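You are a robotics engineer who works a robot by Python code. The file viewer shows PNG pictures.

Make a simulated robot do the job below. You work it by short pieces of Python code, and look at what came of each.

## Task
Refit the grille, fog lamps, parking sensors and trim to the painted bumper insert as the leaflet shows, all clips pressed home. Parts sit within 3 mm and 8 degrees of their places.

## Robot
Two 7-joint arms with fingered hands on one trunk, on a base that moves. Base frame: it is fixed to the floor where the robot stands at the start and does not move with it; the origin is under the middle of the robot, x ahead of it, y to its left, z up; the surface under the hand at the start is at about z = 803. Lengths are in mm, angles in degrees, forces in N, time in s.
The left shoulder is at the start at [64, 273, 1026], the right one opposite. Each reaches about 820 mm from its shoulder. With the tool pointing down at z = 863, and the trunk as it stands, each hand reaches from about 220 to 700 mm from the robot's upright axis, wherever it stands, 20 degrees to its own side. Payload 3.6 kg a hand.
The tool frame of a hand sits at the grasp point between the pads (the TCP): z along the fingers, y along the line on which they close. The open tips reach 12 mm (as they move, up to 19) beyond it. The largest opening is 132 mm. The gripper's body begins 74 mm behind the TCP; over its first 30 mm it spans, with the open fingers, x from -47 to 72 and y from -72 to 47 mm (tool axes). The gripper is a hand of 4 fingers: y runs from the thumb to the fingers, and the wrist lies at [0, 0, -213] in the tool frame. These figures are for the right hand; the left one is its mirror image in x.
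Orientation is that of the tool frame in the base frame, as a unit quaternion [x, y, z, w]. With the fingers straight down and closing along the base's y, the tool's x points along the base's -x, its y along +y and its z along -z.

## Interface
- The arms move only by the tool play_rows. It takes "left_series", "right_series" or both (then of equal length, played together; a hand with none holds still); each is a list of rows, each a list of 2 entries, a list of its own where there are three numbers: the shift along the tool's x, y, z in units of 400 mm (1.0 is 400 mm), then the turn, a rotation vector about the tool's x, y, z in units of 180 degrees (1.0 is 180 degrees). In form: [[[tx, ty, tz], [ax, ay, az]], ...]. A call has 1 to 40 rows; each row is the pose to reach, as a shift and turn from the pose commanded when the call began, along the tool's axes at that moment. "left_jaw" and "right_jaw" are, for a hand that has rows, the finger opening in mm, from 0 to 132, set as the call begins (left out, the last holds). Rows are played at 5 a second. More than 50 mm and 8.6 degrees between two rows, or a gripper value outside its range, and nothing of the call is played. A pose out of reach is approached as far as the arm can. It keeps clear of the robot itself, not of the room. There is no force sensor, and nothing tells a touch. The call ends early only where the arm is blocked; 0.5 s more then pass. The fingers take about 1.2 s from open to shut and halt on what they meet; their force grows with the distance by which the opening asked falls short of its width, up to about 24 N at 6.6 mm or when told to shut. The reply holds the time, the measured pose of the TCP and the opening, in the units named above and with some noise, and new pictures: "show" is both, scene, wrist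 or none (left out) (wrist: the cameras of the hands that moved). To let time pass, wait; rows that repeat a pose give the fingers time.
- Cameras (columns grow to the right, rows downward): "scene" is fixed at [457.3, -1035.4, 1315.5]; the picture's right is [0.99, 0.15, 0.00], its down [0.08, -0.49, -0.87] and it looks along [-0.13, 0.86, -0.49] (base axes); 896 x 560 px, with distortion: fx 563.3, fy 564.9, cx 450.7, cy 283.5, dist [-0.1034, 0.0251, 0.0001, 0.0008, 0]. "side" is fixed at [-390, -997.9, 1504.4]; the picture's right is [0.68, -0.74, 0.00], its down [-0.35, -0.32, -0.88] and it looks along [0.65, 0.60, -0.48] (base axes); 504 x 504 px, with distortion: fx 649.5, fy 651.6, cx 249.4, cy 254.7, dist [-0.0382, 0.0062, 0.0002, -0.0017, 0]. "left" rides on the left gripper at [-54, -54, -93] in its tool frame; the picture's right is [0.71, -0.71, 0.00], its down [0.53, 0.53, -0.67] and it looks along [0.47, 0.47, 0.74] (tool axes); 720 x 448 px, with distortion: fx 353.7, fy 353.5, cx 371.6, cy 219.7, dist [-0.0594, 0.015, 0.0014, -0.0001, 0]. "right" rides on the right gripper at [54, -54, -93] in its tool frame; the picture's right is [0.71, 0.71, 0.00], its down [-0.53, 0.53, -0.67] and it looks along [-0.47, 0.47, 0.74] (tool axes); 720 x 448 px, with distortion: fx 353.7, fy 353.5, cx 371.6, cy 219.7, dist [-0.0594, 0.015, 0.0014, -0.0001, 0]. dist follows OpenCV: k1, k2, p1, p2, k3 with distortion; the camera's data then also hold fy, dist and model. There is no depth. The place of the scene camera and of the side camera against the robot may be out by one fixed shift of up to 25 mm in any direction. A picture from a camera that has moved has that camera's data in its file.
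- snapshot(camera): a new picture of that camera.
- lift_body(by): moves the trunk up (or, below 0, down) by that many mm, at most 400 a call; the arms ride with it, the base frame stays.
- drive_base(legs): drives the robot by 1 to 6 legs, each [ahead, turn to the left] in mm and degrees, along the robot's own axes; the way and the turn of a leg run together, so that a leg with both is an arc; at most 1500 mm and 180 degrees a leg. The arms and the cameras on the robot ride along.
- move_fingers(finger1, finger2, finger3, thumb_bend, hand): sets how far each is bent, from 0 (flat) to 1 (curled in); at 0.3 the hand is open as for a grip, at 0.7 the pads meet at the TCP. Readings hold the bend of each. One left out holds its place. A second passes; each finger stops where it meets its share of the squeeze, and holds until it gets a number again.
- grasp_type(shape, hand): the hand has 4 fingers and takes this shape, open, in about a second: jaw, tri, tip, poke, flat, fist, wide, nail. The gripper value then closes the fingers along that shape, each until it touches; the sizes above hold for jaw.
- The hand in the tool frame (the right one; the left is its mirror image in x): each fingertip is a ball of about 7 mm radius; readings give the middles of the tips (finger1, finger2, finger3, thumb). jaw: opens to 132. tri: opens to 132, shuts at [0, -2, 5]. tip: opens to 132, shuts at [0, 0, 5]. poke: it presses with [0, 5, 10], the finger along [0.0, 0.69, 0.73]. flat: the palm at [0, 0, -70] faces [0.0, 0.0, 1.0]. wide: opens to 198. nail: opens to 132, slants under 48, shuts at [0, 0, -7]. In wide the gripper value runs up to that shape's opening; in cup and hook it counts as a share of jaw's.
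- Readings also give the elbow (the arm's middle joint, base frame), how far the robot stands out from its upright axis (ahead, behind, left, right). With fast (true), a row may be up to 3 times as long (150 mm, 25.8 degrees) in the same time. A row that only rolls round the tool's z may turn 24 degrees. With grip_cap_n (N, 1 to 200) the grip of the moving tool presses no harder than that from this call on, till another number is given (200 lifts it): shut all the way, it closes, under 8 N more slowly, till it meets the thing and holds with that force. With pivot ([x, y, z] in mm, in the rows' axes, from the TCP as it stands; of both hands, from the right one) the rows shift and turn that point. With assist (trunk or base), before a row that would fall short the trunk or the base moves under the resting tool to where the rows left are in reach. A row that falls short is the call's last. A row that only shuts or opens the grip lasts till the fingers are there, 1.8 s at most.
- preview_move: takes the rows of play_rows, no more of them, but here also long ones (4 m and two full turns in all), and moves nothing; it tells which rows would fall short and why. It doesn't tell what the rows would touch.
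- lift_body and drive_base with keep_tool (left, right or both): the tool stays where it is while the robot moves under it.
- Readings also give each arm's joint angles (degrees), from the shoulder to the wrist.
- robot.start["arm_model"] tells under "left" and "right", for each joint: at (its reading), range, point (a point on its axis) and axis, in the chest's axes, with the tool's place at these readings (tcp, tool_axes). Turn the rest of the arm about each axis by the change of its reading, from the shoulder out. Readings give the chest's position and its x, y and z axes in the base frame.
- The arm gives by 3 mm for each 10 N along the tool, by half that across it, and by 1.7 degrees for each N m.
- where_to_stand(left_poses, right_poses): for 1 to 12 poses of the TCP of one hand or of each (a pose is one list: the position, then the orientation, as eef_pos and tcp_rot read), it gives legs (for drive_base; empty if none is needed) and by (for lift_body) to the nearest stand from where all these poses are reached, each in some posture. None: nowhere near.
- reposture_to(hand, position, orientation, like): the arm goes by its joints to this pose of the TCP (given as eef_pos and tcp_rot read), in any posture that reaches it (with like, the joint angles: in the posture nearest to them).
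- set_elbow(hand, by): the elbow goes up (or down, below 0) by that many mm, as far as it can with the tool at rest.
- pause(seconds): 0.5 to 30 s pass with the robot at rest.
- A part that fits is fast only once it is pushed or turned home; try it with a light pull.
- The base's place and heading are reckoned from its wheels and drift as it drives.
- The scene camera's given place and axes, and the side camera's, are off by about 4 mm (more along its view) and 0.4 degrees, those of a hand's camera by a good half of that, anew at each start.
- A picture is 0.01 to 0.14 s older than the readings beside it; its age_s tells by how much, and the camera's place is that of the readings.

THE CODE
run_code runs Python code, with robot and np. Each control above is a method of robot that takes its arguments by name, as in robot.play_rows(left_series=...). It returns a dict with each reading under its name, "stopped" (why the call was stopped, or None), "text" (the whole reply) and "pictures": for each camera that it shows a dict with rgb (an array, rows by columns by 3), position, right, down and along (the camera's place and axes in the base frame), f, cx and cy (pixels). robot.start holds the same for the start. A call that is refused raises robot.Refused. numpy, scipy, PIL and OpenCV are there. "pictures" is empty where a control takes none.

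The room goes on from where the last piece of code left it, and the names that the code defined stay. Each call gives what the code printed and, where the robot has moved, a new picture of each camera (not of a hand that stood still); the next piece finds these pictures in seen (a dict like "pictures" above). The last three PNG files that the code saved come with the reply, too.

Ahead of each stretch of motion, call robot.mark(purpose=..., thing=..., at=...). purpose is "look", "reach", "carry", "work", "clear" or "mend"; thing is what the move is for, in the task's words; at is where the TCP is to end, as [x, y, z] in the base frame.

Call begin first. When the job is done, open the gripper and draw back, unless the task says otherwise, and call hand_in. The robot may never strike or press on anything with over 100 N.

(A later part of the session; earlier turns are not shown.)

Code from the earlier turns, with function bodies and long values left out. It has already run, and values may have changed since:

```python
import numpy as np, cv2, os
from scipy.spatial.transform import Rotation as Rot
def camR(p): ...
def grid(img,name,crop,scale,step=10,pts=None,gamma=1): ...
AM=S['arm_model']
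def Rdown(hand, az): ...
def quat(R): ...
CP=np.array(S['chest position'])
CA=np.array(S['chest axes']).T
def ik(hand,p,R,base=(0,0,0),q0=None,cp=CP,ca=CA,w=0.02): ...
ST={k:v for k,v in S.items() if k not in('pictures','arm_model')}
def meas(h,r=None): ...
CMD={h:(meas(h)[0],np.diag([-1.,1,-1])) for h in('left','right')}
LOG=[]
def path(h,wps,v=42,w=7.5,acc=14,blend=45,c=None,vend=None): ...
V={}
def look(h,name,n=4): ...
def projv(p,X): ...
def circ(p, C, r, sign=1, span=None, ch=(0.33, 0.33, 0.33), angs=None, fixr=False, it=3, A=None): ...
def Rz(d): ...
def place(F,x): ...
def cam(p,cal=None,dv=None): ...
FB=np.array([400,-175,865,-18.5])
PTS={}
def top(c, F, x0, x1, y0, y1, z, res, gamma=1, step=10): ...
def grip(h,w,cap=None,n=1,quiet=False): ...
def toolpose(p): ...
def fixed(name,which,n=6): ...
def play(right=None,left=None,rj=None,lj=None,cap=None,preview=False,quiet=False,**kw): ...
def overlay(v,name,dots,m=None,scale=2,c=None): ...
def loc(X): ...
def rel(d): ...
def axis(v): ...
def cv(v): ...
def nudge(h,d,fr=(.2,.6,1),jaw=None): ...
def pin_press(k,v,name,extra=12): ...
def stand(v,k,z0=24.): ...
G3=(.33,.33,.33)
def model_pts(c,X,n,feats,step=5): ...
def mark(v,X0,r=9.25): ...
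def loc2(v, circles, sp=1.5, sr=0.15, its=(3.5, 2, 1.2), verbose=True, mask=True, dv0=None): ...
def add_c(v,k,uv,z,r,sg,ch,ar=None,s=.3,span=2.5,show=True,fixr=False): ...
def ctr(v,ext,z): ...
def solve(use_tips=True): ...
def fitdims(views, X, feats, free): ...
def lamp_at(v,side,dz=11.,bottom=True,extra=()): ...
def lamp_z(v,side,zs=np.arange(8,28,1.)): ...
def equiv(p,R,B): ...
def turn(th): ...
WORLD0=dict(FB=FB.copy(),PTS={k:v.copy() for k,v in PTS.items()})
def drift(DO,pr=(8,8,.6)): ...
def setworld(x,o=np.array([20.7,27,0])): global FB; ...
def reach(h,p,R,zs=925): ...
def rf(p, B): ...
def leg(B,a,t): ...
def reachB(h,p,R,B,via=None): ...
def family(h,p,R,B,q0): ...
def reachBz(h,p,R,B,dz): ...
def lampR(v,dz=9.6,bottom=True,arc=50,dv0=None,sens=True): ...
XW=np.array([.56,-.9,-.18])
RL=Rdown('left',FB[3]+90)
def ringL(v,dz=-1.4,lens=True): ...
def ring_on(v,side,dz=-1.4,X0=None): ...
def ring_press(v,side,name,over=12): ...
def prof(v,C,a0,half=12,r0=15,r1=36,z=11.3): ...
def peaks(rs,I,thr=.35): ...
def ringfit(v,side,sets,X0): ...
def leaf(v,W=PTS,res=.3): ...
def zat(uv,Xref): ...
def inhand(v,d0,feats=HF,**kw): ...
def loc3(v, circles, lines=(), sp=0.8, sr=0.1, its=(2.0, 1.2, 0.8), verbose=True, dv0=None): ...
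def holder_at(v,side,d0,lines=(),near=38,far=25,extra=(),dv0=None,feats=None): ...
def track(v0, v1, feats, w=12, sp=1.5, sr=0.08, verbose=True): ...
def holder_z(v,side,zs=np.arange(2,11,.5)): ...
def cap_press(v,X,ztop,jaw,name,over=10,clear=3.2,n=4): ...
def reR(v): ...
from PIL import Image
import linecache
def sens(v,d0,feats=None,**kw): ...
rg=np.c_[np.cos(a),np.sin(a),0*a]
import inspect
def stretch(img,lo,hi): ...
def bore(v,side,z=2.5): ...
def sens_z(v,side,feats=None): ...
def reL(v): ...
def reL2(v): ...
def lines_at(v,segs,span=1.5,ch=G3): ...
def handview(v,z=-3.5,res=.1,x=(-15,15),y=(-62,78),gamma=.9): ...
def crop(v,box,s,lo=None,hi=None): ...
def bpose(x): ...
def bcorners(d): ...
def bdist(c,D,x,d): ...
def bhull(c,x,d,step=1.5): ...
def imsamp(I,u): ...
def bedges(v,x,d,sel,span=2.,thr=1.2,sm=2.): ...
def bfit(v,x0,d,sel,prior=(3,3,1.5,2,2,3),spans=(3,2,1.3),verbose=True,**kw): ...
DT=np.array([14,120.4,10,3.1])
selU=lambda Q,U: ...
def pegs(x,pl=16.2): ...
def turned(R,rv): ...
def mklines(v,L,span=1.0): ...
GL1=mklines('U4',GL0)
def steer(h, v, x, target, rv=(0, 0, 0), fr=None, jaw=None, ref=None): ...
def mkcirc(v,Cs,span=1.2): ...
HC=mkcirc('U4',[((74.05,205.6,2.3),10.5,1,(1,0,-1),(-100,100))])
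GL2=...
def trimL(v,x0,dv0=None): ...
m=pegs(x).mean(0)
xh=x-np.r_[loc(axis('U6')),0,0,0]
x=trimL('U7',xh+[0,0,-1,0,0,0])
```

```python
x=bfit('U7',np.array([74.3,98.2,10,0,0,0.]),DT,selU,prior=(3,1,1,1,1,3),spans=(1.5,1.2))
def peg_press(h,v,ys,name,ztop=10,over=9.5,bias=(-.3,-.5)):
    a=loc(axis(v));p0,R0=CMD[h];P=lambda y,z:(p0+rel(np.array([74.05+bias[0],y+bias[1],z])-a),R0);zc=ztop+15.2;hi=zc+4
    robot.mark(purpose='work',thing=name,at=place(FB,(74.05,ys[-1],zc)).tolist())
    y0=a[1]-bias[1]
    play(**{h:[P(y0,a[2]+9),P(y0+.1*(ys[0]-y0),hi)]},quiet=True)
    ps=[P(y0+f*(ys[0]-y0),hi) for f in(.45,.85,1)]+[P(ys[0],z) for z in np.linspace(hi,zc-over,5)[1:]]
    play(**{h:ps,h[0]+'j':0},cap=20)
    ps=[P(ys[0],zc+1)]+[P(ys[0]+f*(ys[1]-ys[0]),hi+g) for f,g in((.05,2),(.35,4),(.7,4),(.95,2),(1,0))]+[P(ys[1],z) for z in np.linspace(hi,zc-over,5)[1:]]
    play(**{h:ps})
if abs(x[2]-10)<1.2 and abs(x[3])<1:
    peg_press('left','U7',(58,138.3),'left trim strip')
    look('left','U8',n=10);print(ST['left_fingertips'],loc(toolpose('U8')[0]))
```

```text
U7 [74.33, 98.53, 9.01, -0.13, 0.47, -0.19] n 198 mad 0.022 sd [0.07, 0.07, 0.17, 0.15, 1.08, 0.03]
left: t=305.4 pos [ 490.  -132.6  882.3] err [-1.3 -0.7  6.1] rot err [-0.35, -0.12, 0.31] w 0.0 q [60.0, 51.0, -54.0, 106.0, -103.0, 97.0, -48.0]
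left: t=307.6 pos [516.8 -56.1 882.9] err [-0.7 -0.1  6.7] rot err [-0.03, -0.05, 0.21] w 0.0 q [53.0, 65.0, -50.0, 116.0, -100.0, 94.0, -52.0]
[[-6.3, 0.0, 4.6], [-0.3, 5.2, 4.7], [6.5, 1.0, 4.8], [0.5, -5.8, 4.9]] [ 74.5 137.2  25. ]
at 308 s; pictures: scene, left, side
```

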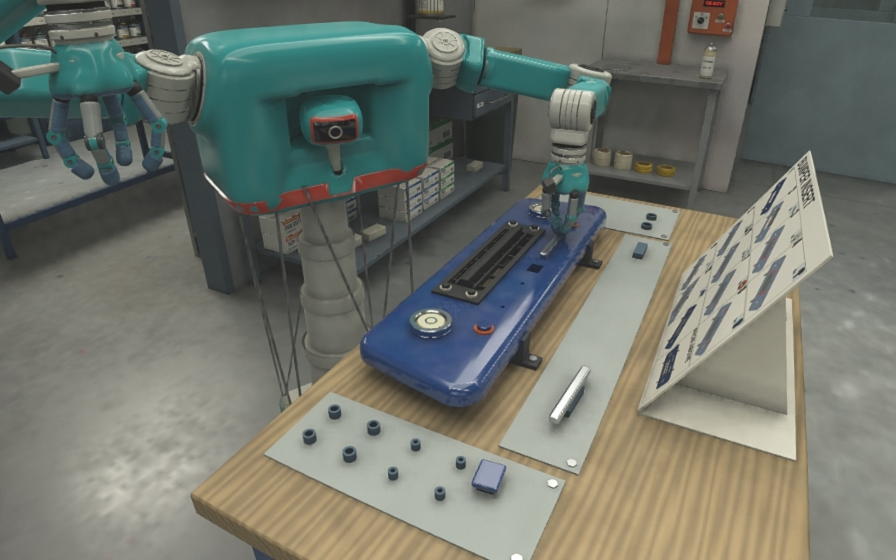

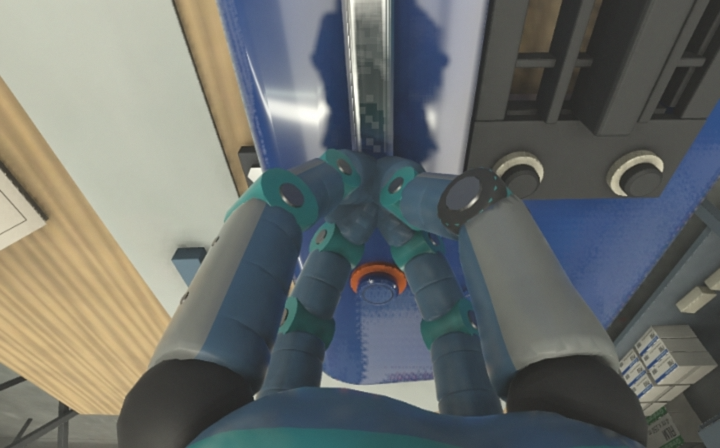

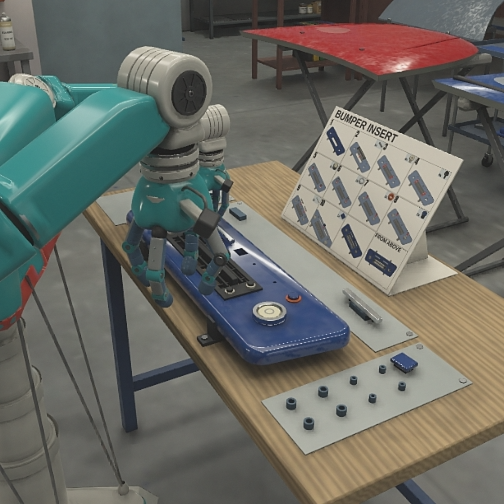

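```python
nudge('left',(0,0,-4.5),fr=(.5,1))
print({k:ST[k] for k in ST if 'robot' in k or 'chest' in k or 'stands' in k or 'elbow' in k})
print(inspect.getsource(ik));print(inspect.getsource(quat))
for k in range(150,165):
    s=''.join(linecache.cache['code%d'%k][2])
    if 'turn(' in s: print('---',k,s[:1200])
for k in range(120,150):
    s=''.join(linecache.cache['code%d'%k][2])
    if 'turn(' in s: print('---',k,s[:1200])
```

```text
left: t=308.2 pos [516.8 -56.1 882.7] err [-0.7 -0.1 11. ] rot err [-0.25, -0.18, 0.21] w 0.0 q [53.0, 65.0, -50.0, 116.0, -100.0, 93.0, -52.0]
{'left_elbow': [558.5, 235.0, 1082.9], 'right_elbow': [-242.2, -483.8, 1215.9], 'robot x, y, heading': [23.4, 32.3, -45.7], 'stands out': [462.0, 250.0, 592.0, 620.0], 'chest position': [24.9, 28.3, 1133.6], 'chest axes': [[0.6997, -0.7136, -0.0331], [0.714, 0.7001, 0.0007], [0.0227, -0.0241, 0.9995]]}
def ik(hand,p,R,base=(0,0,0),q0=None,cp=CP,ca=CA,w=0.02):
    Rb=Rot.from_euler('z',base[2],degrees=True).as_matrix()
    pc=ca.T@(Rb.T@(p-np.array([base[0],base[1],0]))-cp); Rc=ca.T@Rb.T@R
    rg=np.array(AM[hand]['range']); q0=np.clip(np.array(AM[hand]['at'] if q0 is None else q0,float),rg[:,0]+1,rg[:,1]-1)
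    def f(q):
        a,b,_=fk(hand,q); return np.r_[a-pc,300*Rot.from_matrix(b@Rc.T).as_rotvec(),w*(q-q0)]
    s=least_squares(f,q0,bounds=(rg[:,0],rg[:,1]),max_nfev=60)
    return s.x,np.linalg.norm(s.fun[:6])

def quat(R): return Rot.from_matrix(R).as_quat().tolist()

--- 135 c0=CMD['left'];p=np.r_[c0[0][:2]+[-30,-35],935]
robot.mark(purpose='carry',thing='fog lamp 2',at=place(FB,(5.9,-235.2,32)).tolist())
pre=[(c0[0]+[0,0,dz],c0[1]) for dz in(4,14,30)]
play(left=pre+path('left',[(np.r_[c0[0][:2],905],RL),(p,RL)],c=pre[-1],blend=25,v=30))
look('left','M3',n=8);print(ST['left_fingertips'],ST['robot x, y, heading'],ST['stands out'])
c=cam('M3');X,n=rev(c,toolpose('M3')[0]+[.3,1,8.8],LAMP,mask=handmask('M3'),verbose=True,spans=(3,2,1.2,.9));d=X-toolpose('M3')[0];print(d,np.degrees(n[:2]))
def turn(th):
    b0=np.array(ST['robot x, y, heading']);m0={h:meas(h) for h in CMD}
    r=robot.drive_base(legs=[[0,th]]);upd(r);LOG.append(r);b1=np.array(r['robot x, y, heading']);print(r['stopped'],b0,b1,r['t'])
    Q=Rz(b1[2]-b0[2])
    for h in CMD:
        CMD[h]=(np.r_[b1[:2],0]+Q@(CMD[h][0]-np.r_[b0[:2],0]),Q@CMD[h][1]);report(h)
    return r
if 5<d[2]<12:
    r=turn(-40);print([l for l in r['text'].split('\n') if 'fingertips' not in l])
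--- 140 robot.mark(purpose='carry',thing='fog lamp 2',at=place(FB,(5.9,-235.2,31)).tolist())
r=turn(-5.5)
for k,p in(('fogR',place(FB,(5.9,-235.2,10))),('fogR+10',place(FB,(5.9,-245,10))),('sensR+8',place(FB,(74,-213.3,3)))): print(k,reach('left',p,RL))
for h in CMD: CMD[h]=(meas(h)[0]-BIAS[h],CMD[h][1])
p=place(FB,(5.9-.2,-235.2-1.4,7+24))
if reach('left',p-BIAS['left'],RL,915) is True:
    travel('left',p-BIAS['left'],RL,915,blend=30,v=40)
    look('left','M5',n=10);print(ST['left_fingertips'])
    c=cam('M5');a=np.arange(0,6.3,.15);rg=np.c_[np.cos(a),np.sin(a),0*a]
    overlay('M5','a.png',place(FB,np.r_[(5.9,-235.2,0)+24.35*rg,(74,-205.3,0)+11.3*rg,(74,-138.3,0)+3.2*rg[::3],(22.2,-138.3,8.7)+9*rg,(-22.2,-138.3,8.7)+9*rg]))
at 308 s; pictures: scene, side
```

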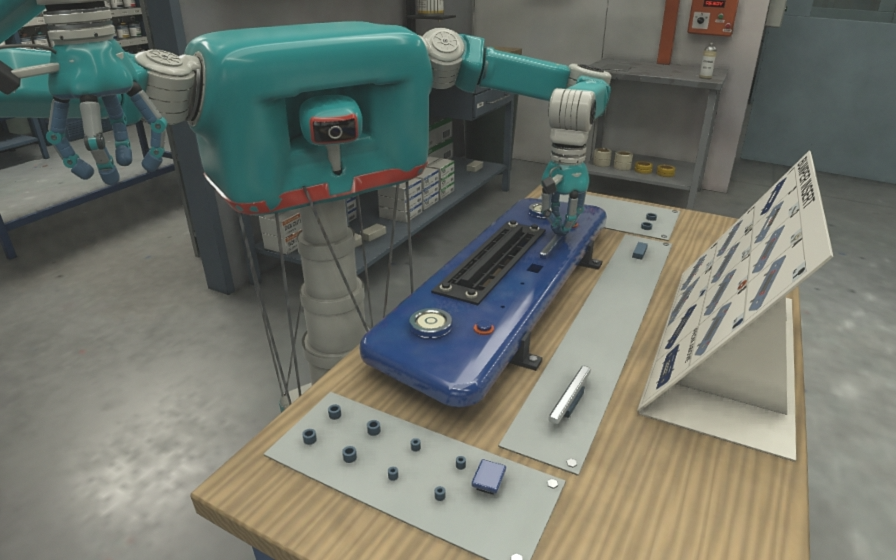

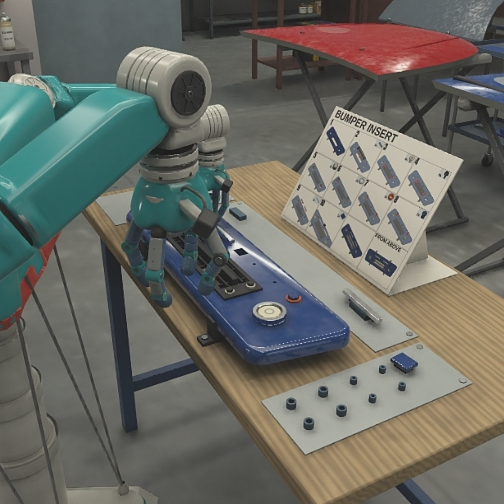

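```python
fixed('scV','scene',n=24);fixed('sdV','side',n=24)
xR0=np.array([210.5,-237,824.4-FB[2],0,0,-3.4])
for v in ('S3b','Q7','S7'):
    x=bfit(v,xR0,DT,lambda Q,U:np.ones(len(Q),bool),prior=(3,5,.3,.05,.05,2),spans=(5,3,2,1.3))
xR=x
ims=[grid(V[v]['rgb'],'a.png',(0,0,150,190),5,pts=bhull(cv(v),xR,DT)[0]) for v in('S3b','S7')];Image.fromarray(np.hstack(ims)).save('a.png')
zc=816.5-FB[2]
ims=[top(cv(v),FB,140,200,-440,-370,zc,.15,gamma=.8) for v in('n1','q1','Rr','scV','sdV','o1')];Image.fromarray(np.vstack([np.hstack(ims[:3]),np.hstack(ims[3:])])).save('b.png')
for v in('n1','q1','Rr','o1'):print(v,loc(cv(v)['position']))
im1=grid(V['scV']['rgb'],'c.png',(460,450,520,505),14,gamma=.7);im2=grid(V['sdV']['rgb'],'c.png',(382,343,427,384),19,gamma=.7);Image.fromarray(np.hstack([im1,im2[:770]])).save('c.png')
```

```text
S3b [213.92, -233.29, -37.56, 0.01, 0.0, -3.87] n 253 mad 0.041 sd [0.36, 0.31, 0.43, 0.11, 0.1, 0.12]
Q7 [215.77, -226.46, -38.96, -5.99, -0.0, -8.82] n 259 mad 0.054 sd [0.47, 0.99, 0.52, 0.98, 0.1, 0.87]
S7 [214.43, -232.92, -38.38, -0.01, 0.01, -3.74] n 268 mad 0.05 sd [0.4, 0.34, 0.45, 0.1, 0.1, 0.12]
n1 [ 125.7 -495.8   62.5]
q1 [ 134.1 -467.2   63.9]
Rr [-251.1 -539.9  361.3]
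o1 [ 186.8 -496.6   63.4]
at 308 s; pictures: a.png, b.png, c.png
```

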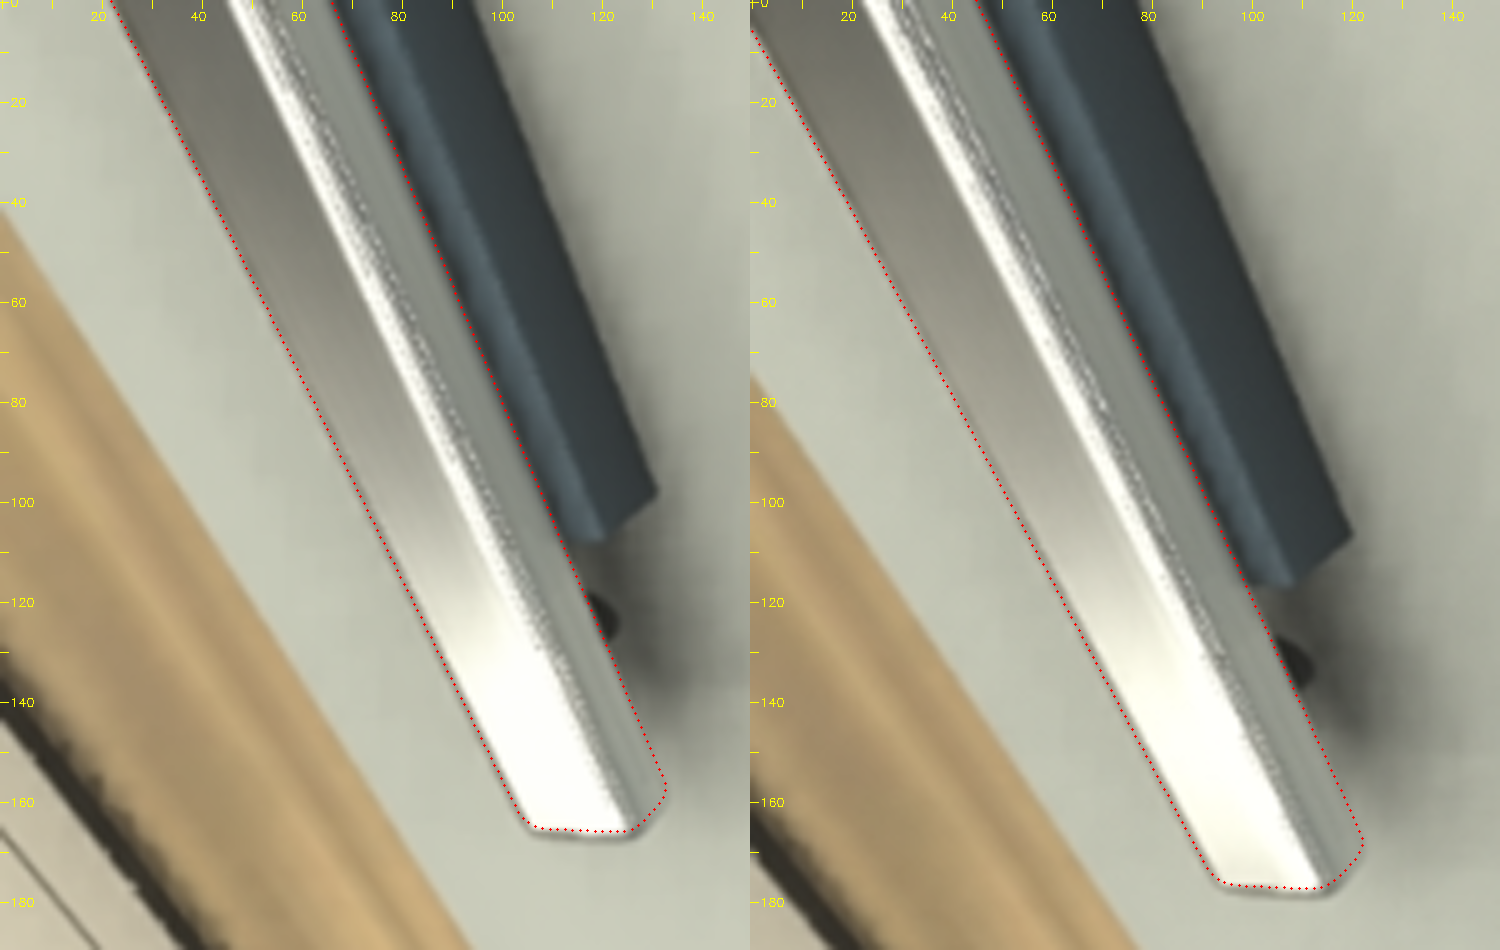

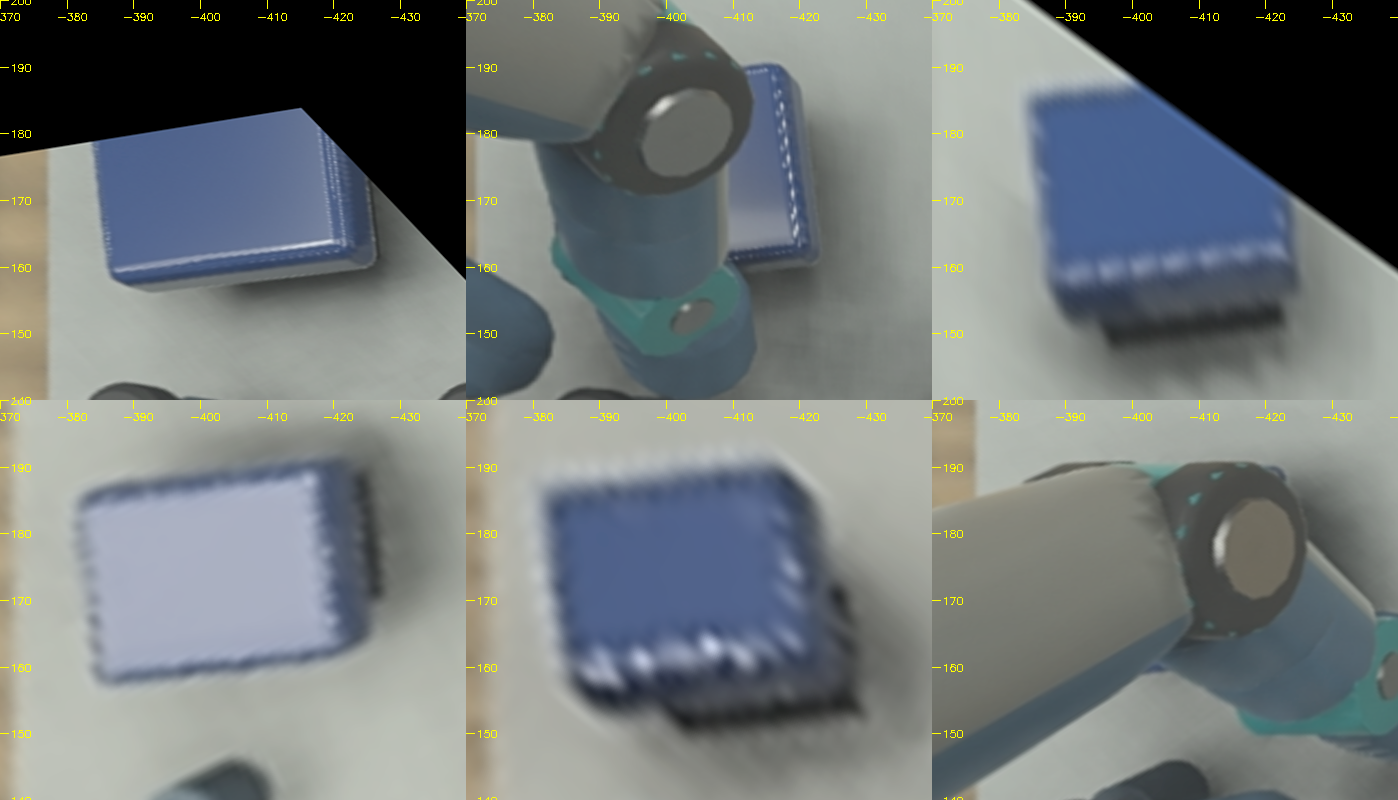

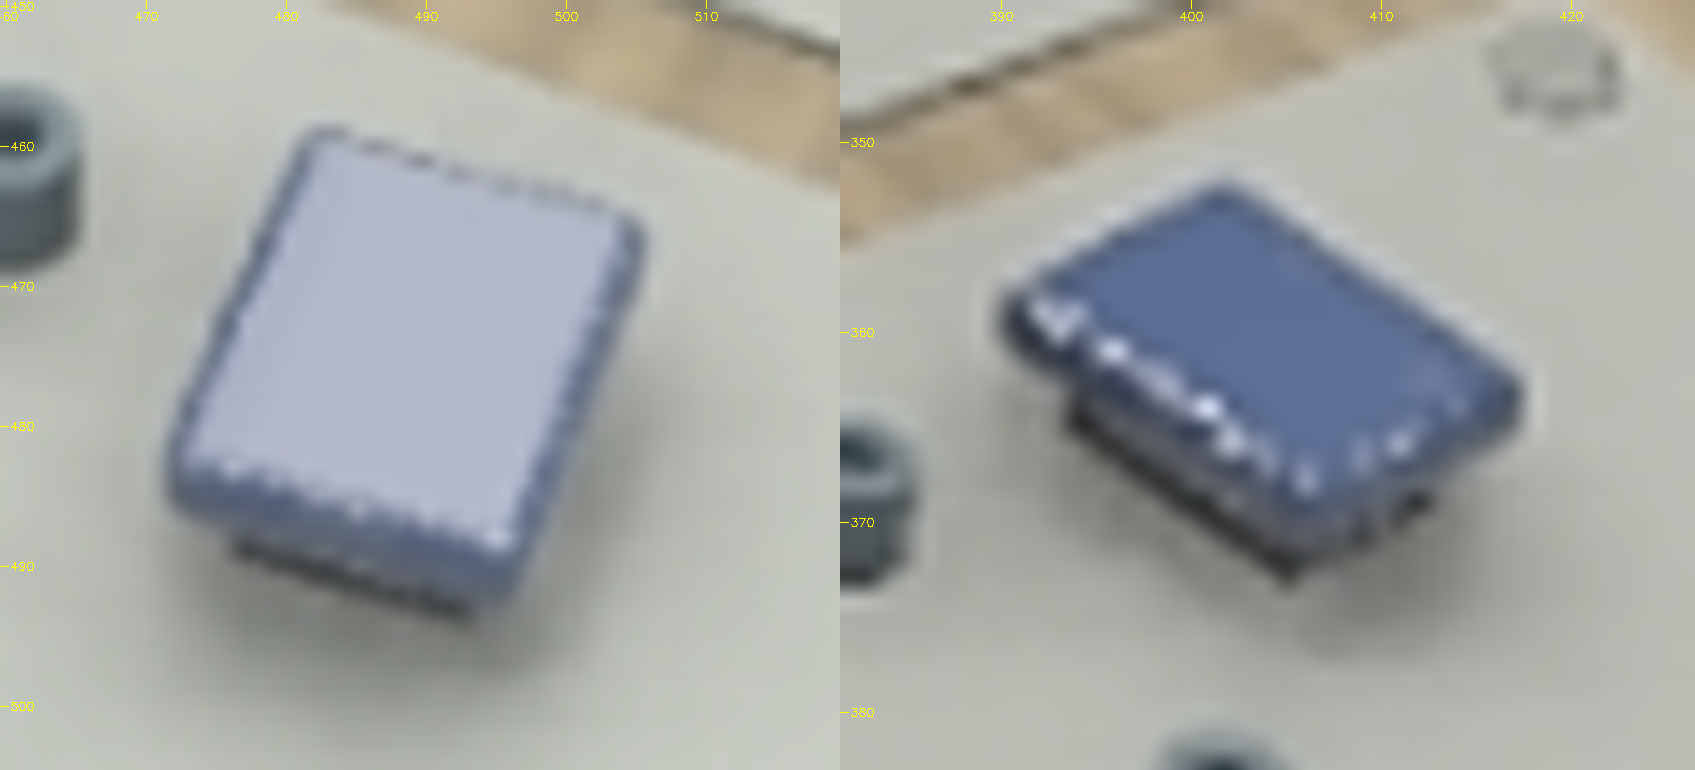

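```python
print(CP,CA,AM['right']['range'],ST['right_joints'] if 'right_joints' in ST else [k for k in ST])
zl=lambda z:z-FB[2]
def Rr_(az): return Rdown('right',FB[3]+az)
PO={'trimR':(place(FB,(211,-241,zl(828))),Rr_(86.4)),'trimRup':(place(FB,(211,-241,zl(900))),Rr_(86.4)),'putR':(place(FB,(74,-105,14)),Rr_(90)),'press':(place(FB,(74,-58,14)),Rr_(90)),
    'cov135':(place(FB,(174.5,-402,zl(819))),Rr_(142.3)),'cov45':(place(FB,(174.5,-402,zl(819))),Rr_(52.3)),'cov135up':(place(FB,(174.5,-402,zl(895))),Rr_(142.3)),'put135':(place(FB,(74,0,10)),Rr_(135)),'put45':(place(FB,(74,0,10)),Rr_(45))}
for k,(p,R) in PO.items(): print(k,np.round(p))
for keys in (['trimR','trimRup','putR','press','cov135','cov135up','put135'],['trimR','trimRup','putR','press','cov45','put45'],['trimR','trimRup','putR','press']):
    r=robot.where_to_stand(right_poses=[PO[k][0].tolist()+quat(PO[k][1]) for k in keys]);print({k:v for k,v in r.items() if k in('legs','by')},r['text'][:300])
r=robot.where_to_stand(left_poses=[PO[k][0].tolist()+quat(RL) for k in ['trimR','trimRup','putR','press']]);print(r['text'][:300])
```

```text
[ 24.2   0.4 998.2] [[ 1.  -0.   0.1]
 [ 0.   1.   0. ]
 [-0.1  0.   1. ]] [[-66.0, 170.0], [-23.0, 147.0], [-147.0, 147.0], [2.0, 144.0], [-164.0, 164.0], [-115.0, 115.0], [-172.0, 172.0]] ['stopped', 'text', 't', 'left_eef_pos', 'left_tcp_rot', 'left_width', 'left_shape', 'left_bend', 'left_fingertips', 'left_joint angles', 'left_elbow', 'right_eef_pos', 'right_tcp_rot', 'right_width', 'right_shape', 'right_bend', 'right_fingertips', 'right_joint angles', 'right_elbow', 'trunk travel left (down, up)', 'robot x, y, heading', 'stands out', 'chest position', 'chest axes', "left joints allow a turn about the tool's z of", "right joints allow a turn about the tool's z of", 'stopped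 in row 7 (right hand)']
trimR [ 524. -456.  828.]
trimRup [ 524. -456.  900.]
putR [ 439. -283.  873.]
press [ 455. -239.  873.]
cov135 [ 437. -597.  819.]
cov45 [ 437. -597.  819.]
cov135up [ 437. -597.  895.]
put135 [ 473. -184.  869.]
put45 [ 473. -184.  869.]
{'legs': [[0.0, 26.6], [167.7, 0.0], [0.0, -11.6]], 'by': 0.0} legs: [[0.0, 26.6], [167.7, 0.0], [0.0, -11.6]]
by: 0.0
{'legs': [[0.0, 26.6], [167.7, 0.0], [0.0, -11.6]], 'by': 0.0} legs: [[0.0, 26.6], [167.7, 0.0], [0.0, -11.6]]
by: 0.0
{'legs': [[0.0, 26.6], [167.7, 0.0], [0.0, -11.6]], 'by': 0.0} legs: [[0.0, 26.6], [167.7, 0.0], [0.0, -11.6]]
by: 0.0
legs: [[0.0, -18.4], [237.2, 0.0], [0.0, 18.4]]
by: 0.0
at 308 s; pictures: scene, side
```

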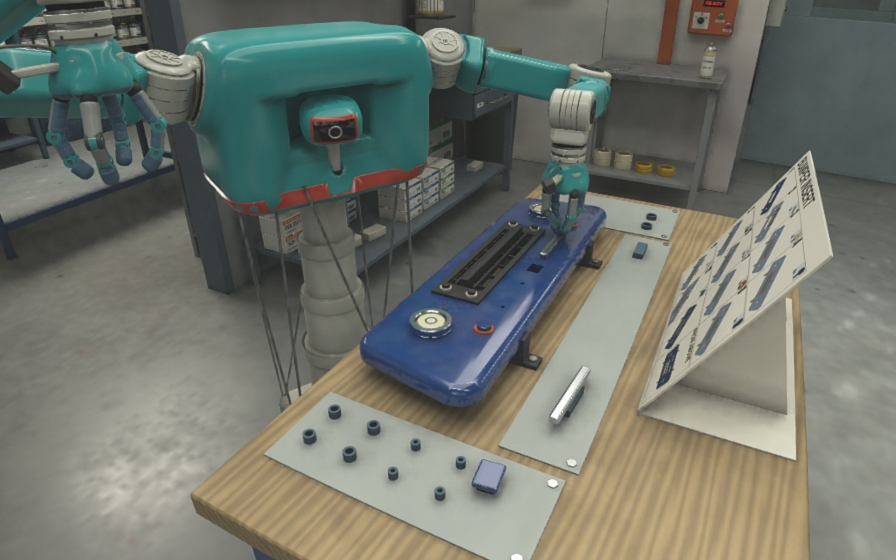

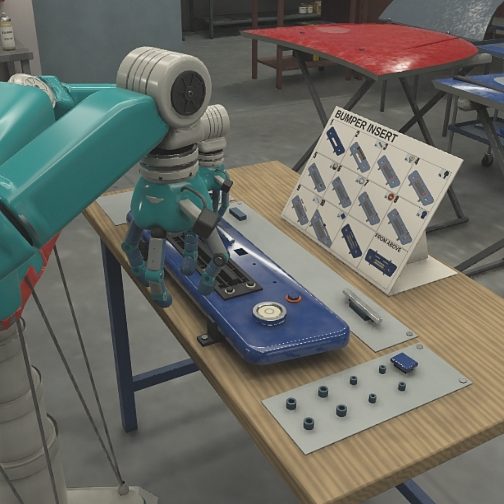

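```python
b=np.array(ST['robot x, y, heading']);Qb=Rz(b[2]);cp1=Qb.T@(np.array(ST['chest position'])-np.r_[b[:2],0]);ca1=Qb.T@np.array(ST['chest axes']).T
print(np.round(cp1,1),np.round(ca1,3),ST['right_joint angles'],ST['trunk travel left (down, up)'])
print('check',ik('right',*meas('right'),base=b,q0=ST['right_joint angles'],cp=cp1,ca=ca1))
print([np.round(np.array(r['right_joint angles'])).tolist() for r in [V[k]['r'] for k in('o1','q1','q5','n1')]])
for hd in(-12,-6,0,6):
  cc=np.array([43,-18.,0]);bp=np.r_[b[:2],0]+0;pos=(cc+Rz(hd-b[2])@(bp-cc))[:2]
  for nm,cp_,ca_ in(('high',cp1,ca1),('low',CP,CA)):
    out=[]
    for k in('trimR','putR','cov135','cov45','put135'):
        q,e=ik('right',*PO[k],base=(pos[0],pos[1],hd),q0=V['q1']['r']['right_joint angles'],cp=cp_,ca=ca_);out.append((k,round(e,1),int(q[3]),int(q[5]),int(q[6])))
    print(hd,np.round(pos),nm,out)
```

```text
[   3.9   -1.7 1133.6] [[ 1. -0.  0.]
 [ 0.  1. -0.]
 [-0.  0.  1.]] [75.3, 85.7, -39.5, 106.1, -71.0, 113.8, 63.0] [-410.0, 266.0]
check (array([ 74.8,  85.7, -39.6, 106. , -71.4, 113.3,  62.5]), np.float64(0.00011726004719411493))
Traceback (most recent call last):
  File "code223", line 4, in <module>
    print([np.round(np.array(r['right_joint angles'])).tolist() for r in [V[k]['r'] for k in('o1','q1','q5','n1')]])
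                             ~^^^^^^^^^^^^^^^^^^^^^^
KeyError: 'right_joint angles'
at 308 s; pictures: none, as the robot has not moved
```

```python
qs=[(r['t'],np.round(r['right_eef_pos']).tolist(),np.round(r['right_joint angles']).tolist(),np.round(r['chest position']).tolist()) for r in LOG if 'right_joint angles' in r and r['right_eef_pos'][2]<835 and r['right_eef_pos'][1]<-570]
print(qs[-6:]);q0=qs[-1][2]
for hd in(-12,-6,0,6):
  cc=np.array([43,-18.,0]);bp=np.r_[b[:2],0]+0;pos=(cc+Rz(hd-b[2])@(bp-cc))[:2]
  for nm,cp_,ca_ in(('high',cp1,ca1),('low',CP,CA)):
    out=[]
    for k in('trimR','putR','cov135','cov45','put135'):
        q,e=ik('right',*PO[k],base=(pos[0],pos[1],hd),q0=q0,cp=cp_,ca=ca_);out.append((k,round(float(e),1),int(q[3]),int(q[5]),int(q[6])))
    print(hd,np.round(pos),nm,out)
for r in LOG:
    if 'robot x, y, heading' in r and 115<r['t']<175 and r.get('chest position') is not None: pass
seen_=[];[seen_.append((r['t'],np.round(r['chest position']).tolist(),r['robot x, y, heading'])) for r in LOG if 'chest position' in r and (not seen_ or abs(r['chest position'][2]-seen_[-1][1][2])>8 or abs(r['robot x, y, heading'][2]-seen_[-1][2][2])>1)];print(seen_)
```

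```text
[(111.1, [328.0, -603.0, 829.0], [89.0, 118.0, -96.0, 103.0, -74.0, 76.0, 19.0], [25.0, -0.0, 996.0]), (124.4, [387.0, -622.0, 829.0], [80.0, 107.0, -85.0, 88.0, -72.0, 78.0, 15.0], [24.0, -0.0, 995.0]), (126.0, [386.0, -624.0, 829.0], [79.0, 107.0, -86.0, 88.0, -72.0, 78.0, 15.0], [24.0, -0.0, 995.0]), (141.7, [402.0, -576.0, 830.0], [77.0, 105.0, -79.0, 94.0, -74.0, 79.0, 69.0], [24.0, -1.0, 996.0]), (142.4, [403.0, -575.0, 829.0], [77.0, 105.0, -79.0, 94.0, -74.0, 79.0, 69.0], [24.0, -1.0, 996.0]), (143.7, [403.0, -575.0, 829.0], [77.0, 105.0, -79.0, 94.0, -74.0, 79.0, 69.0], [24.0, -1.0, 996.0])]
-12 [-1. 13.] high [('trimR', 0.0, 41, 74, 70), ('putR', 0.0, 91, 76, 110), ('cov135', 0.0, 48, 72, 1), ('cov45', 0.0, 48, 71, 91), ('put135', 0.0, 78, 77, 70)]
-12 [-1. 13.] low [('trimR', 0.0, 58, 86, 77), ('putR', 0.0, 97, 87, 112), ('cov135', 0.0, 63, 85, 7), ('cov45', 0.0, 63, 84, 96), ('put135', 0.0, 85, 88, 73)]
-6 [-4.  8.] high [('trimR', 0.0, 56, 72, 77), ('putR', 0.0, 99, 75, 115), ('cov135', 0.0, 60, 69, 6), ('cov45', 0.0, 60, 68, 96), ('put135', 0.0, 86, 76, 75)]
-6 [-4.  8.] low [('trimR', 0.0, 69, 85, 82), ('putR', 0.0, 104, 87, 116), ('cov135', 0.0, 72, 83, 10), ('cov45', 0.0, 72, 82, 99), ('put135', 0.0, 93, 88, 78)]
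0 [-7.  3.] high [('trimR', 0.0, 67, 70, 83), ('putR', 0.0, 106, 74, 119), ('cov135', 0.0, 69, 65, 9), ('cov45', 0.0, 69, 63, 99), ('put135', 0.0, 94, 75, 81)]
0 [-7.  3.] low [('trimR', 0.0, 78, 84, 86), ('putR', 0.0, 111, 87, 119), ('cov135', 0.0, 79, 80, 11), ('cov45', 0.0, 79, 79, 101), ('put135', 0.0, 100, 87, 82)]
6 [-9. -2.] high [('trimR', 0.0, 77, 66, 87), ('putR', 0.0, 112, 72, 123), ('cov135', 0.0, 77, 59, 10), ('cov45', 0.0, 77, 58, 100), ('put135', 0.0, 101, 75, 85)]
6 [-9. -2.] low [('trimR', 0.0, 86, 82, 88), ('putR', 0.0, 117, 86, 122), ('cov135', 0.0, 85, 76, 11), ('cov45', 0.0, 85, 76, 100), ('put135', 0.0, 107, 87, 86)]
[(3.0, [24.0, 0.0, 999.0], [-0.9, 3.6, -0.1]), (180.2, [39.0, 11.0, 997.0], [20.7, 27.0, -40.0]), (181.6, [38.0, 14.0, 998.0], [23.5, 32.3, -45.7]), (194.3, [27.0, 27.0, 1132.0], [23.5, 32.4, -45.7])]
at 308 s; pictures: none, as the robot has not moved
```

```python
pl=np.array([510,-15,1000.])
robot.mark(purpose='clear',thing='left trim strip',at=pl.tolist())
c0=CMD['left'];pre=[(c0[0]+[0,0,17],c0[1])]
play(left=pre+path('left',[(c0[0]+[0,0,50],c0[1]),(pl,RL)],c=pre[0],blend=30,v=40),lj=50)
look('left','U9',n=8)
robot.mark(purpose='reach',thing='right trim strip',at=PO['trimR'][0].tolist())
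r=turn(40);print([l for l in r['text'].split('\n') if 'fingertips' not in l][:40])
look('right','W0',n=16);look('left','W0l',n=8)
overlay('W0','a.png',np.array([PTS[k] for k in PTS]+[place(FB,(211.5,-234,zl(824.4)))]))
overlay('U9','b.png',np.array([PTS[k] for k in PTS]))
```

```text
left: t=310.1 pos [509.4 -14.  999.7] err [-0.6  1.  -0.3] rot err [0.06, 0.1, 0.01] w 48.8 q [63.0, 78.0, -43.0, 123.0, -81.0, 100.0, -48.0]
None [ 23.4  32.3 -45.7] [12.5  1.6 -5.7] 312.8
left: t=312.8 pos [ 416.5  283.  1000.3] err [0.8 4.9 0.3] rot err [-0.09, 0.14, 0.01] w 49.0 q [62.0, 78.0, -43.0, 123.0, -81.0, 100.0, -49.0]
right: t=312.8 pos [ 362.7 -422.1 1127.5] err [3.8 4.9 2. ] rot err [0.12, -0.19, -0.04] w 50.9 q [76.0, 86.0, -40.0, 106.0, -71.0, 114.0, 63.0]
['t: 312.8', 'left_eef_pos: [416.5, 283.0, 1000.3]', 'left_tcp_rot: [0.208, 0.978, -0.001, -0.001]', 'left_width: 49.0', 'left_shape: jaw', 'left_bend: [0.55, 0.55, 0.55, 0.55]', 'left_joint angles: [62.5, 77.7, -43.0, 123.0, -81.3, 100.3, -48.6]', 'left_elbow: [273.2, 527.3, 1159.5]', 'right_eef_pos: [362.7, -422.1, 1127.5]', 'right_tcp_rot: [-0.542, 0.841, 0.0, 0.002]', 'right_width: 50.9', 'right_shape: jaw', 'right_bend: [0.55, 0.55, 0.55, 0.54]', 'right_joint angles: [75.5, 85.6, -39.8, 106.2, -70.9, 113.6, 63.2]', 'right_elbow: [143.6, -564.9, 1215.6]', 'trunk travel left (down, up): [-411.0, 265.0]', 'robot x, y, heading: [12.5, 1.6, -5.7]', 'stands out: [452.0, 260.0, 615.0, 619.0]', 'chest position: [20.5, 2.1, 1132.8]', 'chest axes: [[0.9947, -0.0974, -0.0338], [0.0974, 0.9952, -0.0001], [0.0337, -0.0032, 0.9994]]']
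Traceback (most recent call last):
  File "code225", line 10, in <module>
    overlay('U9','b.png',np.array([PTS[k] for k in PTS]))
    ~~~~~~~^^^^^^^^^^^^^^^^^^^^^^^^^^^^^^^^^^^^^^^^^^^^^^
  File "code37", line 52, in overlay
    grid(im,name,(0,0,720,448),scale,step=0,pts=projv(c,dots) if len(dots) else None)
    ~~~~^^^^^^^^^^^^^^^^^^^^^^^^^^^^^^^^^^^^^^^^^^^^^^^^^^^^^^^^^^^^^^^^^^^^^^^^^^^^^
  File "code4", line 43, in grid
    cv2.circle(im,f(*q),1,(255,0,0),-1)
    ~~~~~~~~~~^^^^^^^^^^^^^^^^^^^^^^^^^
cv2.error: OpenCV(4.12.0) :-1: error: (-5:Bad argument) in function 'circle'
> Overload resolution failed:
>  - Can't parse 'center'. Sequence item with index 0 has a wrong type
>  - Can't parse 'center'. Sequence item with index 0 has a wrong type
at 313 s; pictures: scene, right, left, side, a.png
```

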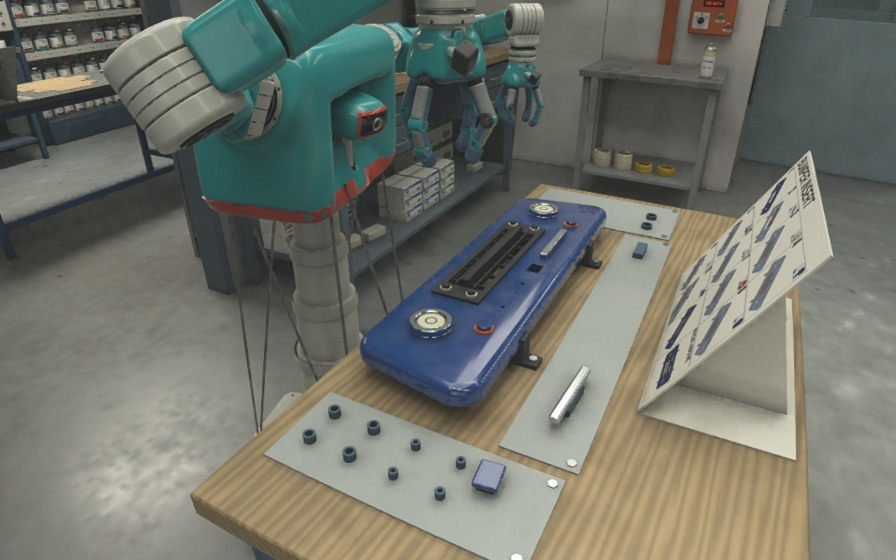

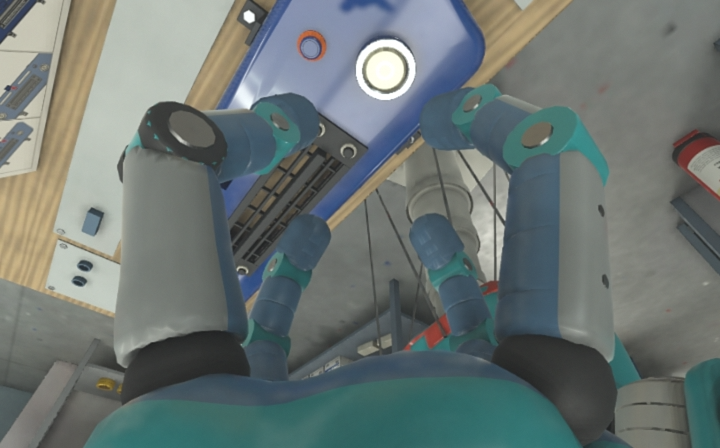

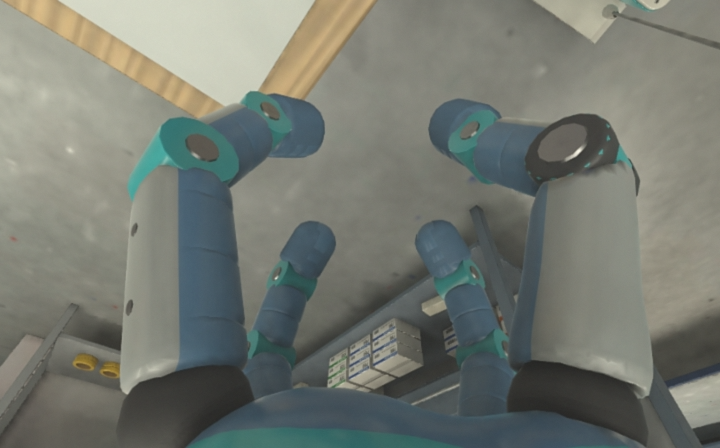

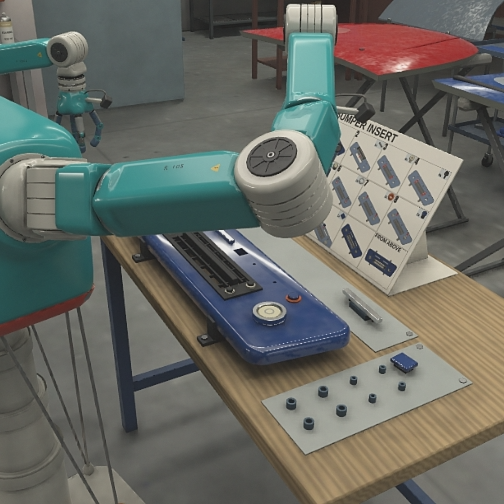

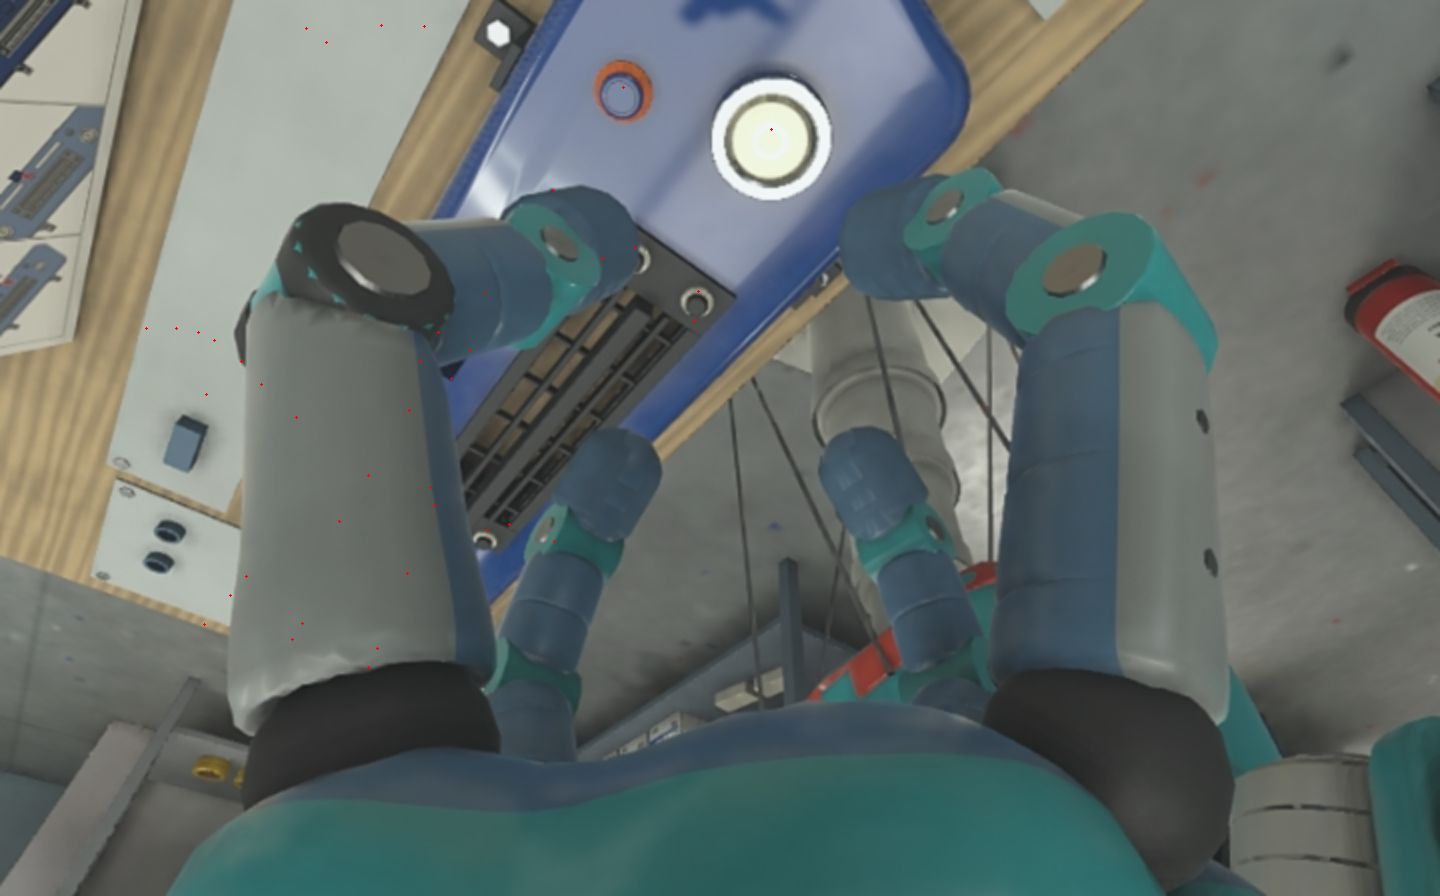

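```python
mR=(toolpose('W0')[0]+meas('right')[0])/2;CMD['right']=(mR-[0,.5,.5],CMD['right'][1]);CMD['left']=(meas('left')[0],CMD['left'][1])
print(mR,meas('right')[0])
CW=[((74,-205.3,1.5),14.1,-1,(1,0,-1),None),((5.9,-235.0,12.8),29.3,-1,(1,0,0),(70,290)),((-22.1,-138.2,7),9.0,-1,G3,(-100,100)),((-22.1,138.2,7),9.0,-1,G3,(-80,80))]
LW=[((-35,-151.86,4.8),(15,-151.86,4.8),(0,-1,0),0,(-.5,0,1)),((218.1,243,-44.3),(218.1,288,-44.3),(1,0,0),1,G3),((201,237.3,-56),(215,237.3,-56),(0,-1,0),1,G3)]
c=loc3('W0',CW[:2],LW[1:],its=(4,3,2),sp=3,sr=.15)
print(loc(axis('W0'))-loc(toolpose('W0')[0]))
grid(V['W0']['rgb'],'a.png',(60,0,440,300),3.5,pts=np.r_[loc3.U,projv(c,place(FB,np.r_[(-22.1,-138.2,13.7)+6*rg[::3],(-22.1,138.2,13.7)+6*rg[::3],[(-39.85,-151.86,4.8)]]))])
Rrel=camR(cv('W0'))@camR(cam('W0')).T;print(np.degrees(Rot.from_matrix(Rrel).as_rotvec()))
for P in ((211.5,-234,-34),(74,-98,0),(174,-402,-42)):
    X=place(FB,P);Xn=cam('W0')['position']+Rrel.T@(X-cv('W0')['position']);print(P,np.round(loc(Xn)-P,2))
print(XW,WORLD0['FB'],FB)
```

```text
[ 362.2 -421.8 1127.7] [ 362.7 -422.1 1127.5]
W0 dv [1.17, -3.67, -0.89] [-0.28, -0.29, 0.23] [(113, 0.26, 0.2), (144, -0.13, 0.14), (4, 0.0, 0.06), (4, 0.07, 0.0)]
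[ 1.4 -2.9 -0.5]
[ 0.3  0.  -0.4]
(211.5, -234, -34) [-0.8  2.6  0.7]
(74, -98, 0) [-1.8  1.9 -0.2]
(174, -402, -42) [0.2 2.4 1.4]
[ 0.6 -0.9 -0.2] [ 403.5 -157.6  858.7  -18.8] [ 403.4 -159.7  858.7  -19. ]
at 313 s; pictures: a.png
```

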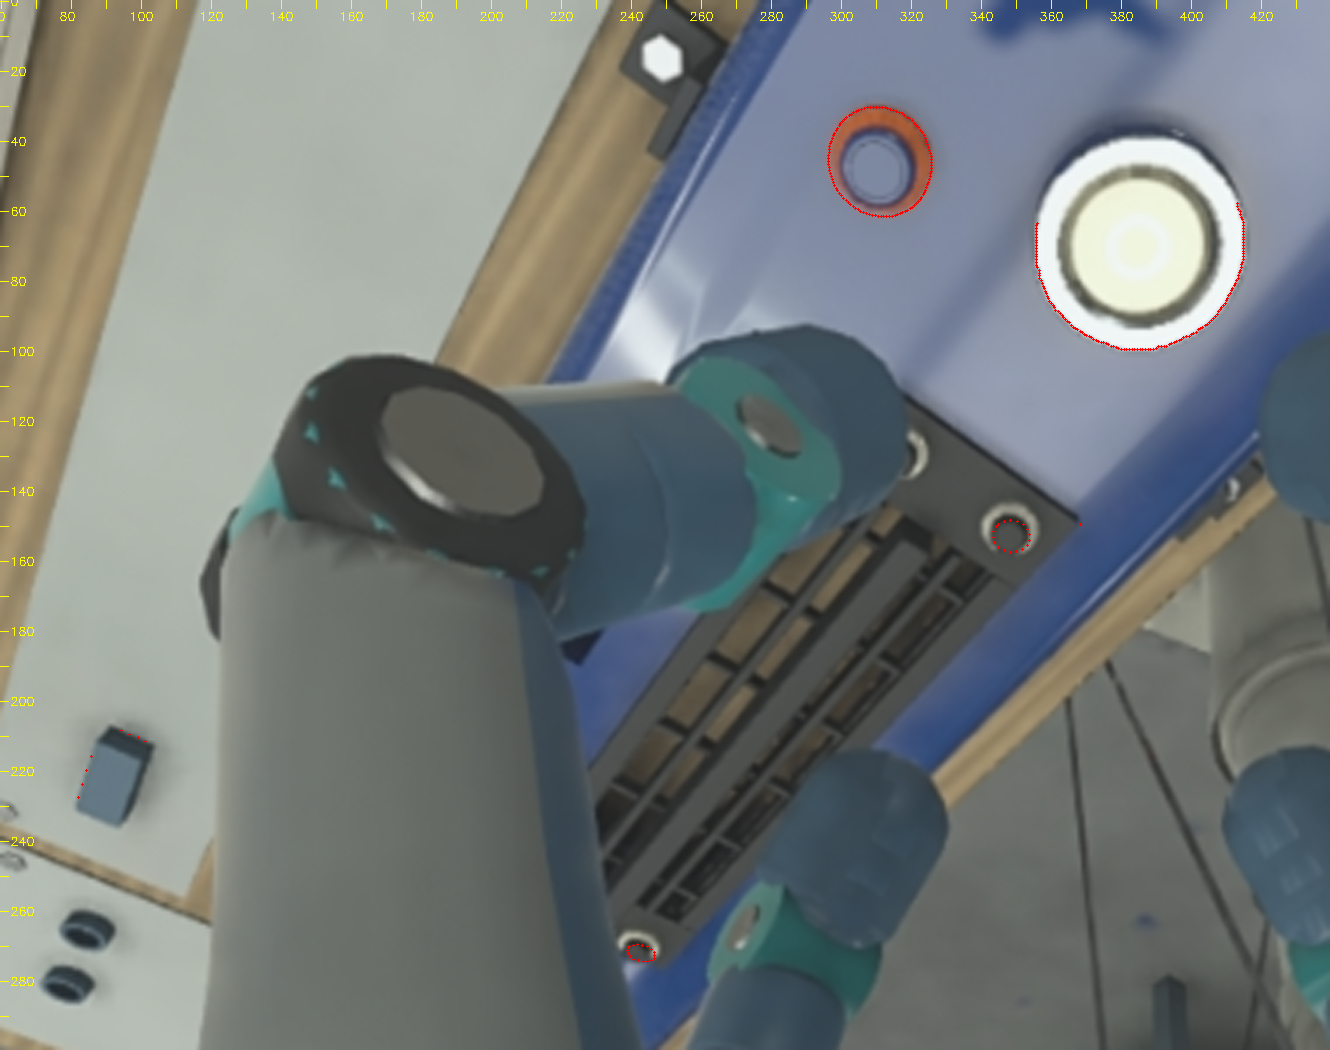

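```python
FB_turned=FB.copy();setworld(np.array([0,0,0.]));FB=FB+np.r_[rel((-.4,.3,0)),.08];print(FB)
def simcam(v,p,R):
    p0,R0=toolpose(v);c=dict(cam(v));Q=R@R0.T;c['position']=p+Q@(c['position']-p0)
    for k in('right','down','along'):c[k]=Q@c[k]
    return c
xR=np.array([211.5,-234,824.4-FB[2],0,0,-3.6]);RgR=Rr_(86.4)
for off in(5,6,7):
    p=place(FB,xR[:3]+[-.063*off,-off,3.9]);c=simcam('W0',p,RgR);U=bhull(c,xR,DT)[0];print(off,np.round(U.min(0),1),np.round(U.max(0),1),np.round(loc(c['position'])-loc(p),1))
pR=place(FB,xR[:3]+[-.063*6,-6,3.9])
c0=CMD['right'];wps=[(np.r_[pR[:2]+rel((-25,0,0))[:2],930],RgR),(np.r_[pR[:2],875],RgR),(pR,RgR)]
ps=path('right',wps,v=45,blend=40);print(len(ps),play(right=ps,preview=True))
print(np.round([loc(q[0]) for q in ps]).tolist())
```

```text
[ 403.2 -157.1  858.7  -18.8]
5 [341.2   2.4] [395.4 296.3] [ -5.2 -73.3  94.3]
6 [341.4   6.6] [395.3 297.6] [ -5.2 -73.3  94.3]
7 [341.6  10.8] [395.1 298.8] [ -5.2 -73.3  94.3]
12 rows: every row is in reach
12 True
[[53.0, -263.0, 260.0], [65.0, -261.0, 242.0], [85.0, -258.0, 214.0], [108.0, -254.0, 182.0], [131.0, -250.0, 150.0], [153.0, -246.0, 118.0], [176.0, -242.0, 85.0], [196.0, -240.0, 50.0], [207.0, -240.0, 19.0], [211.0, -240.0, -6.0], [211.0, -240.0, -23.0], [211.0, -240.0, -30.0]]
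at 313 s; pictures: scene, side
```

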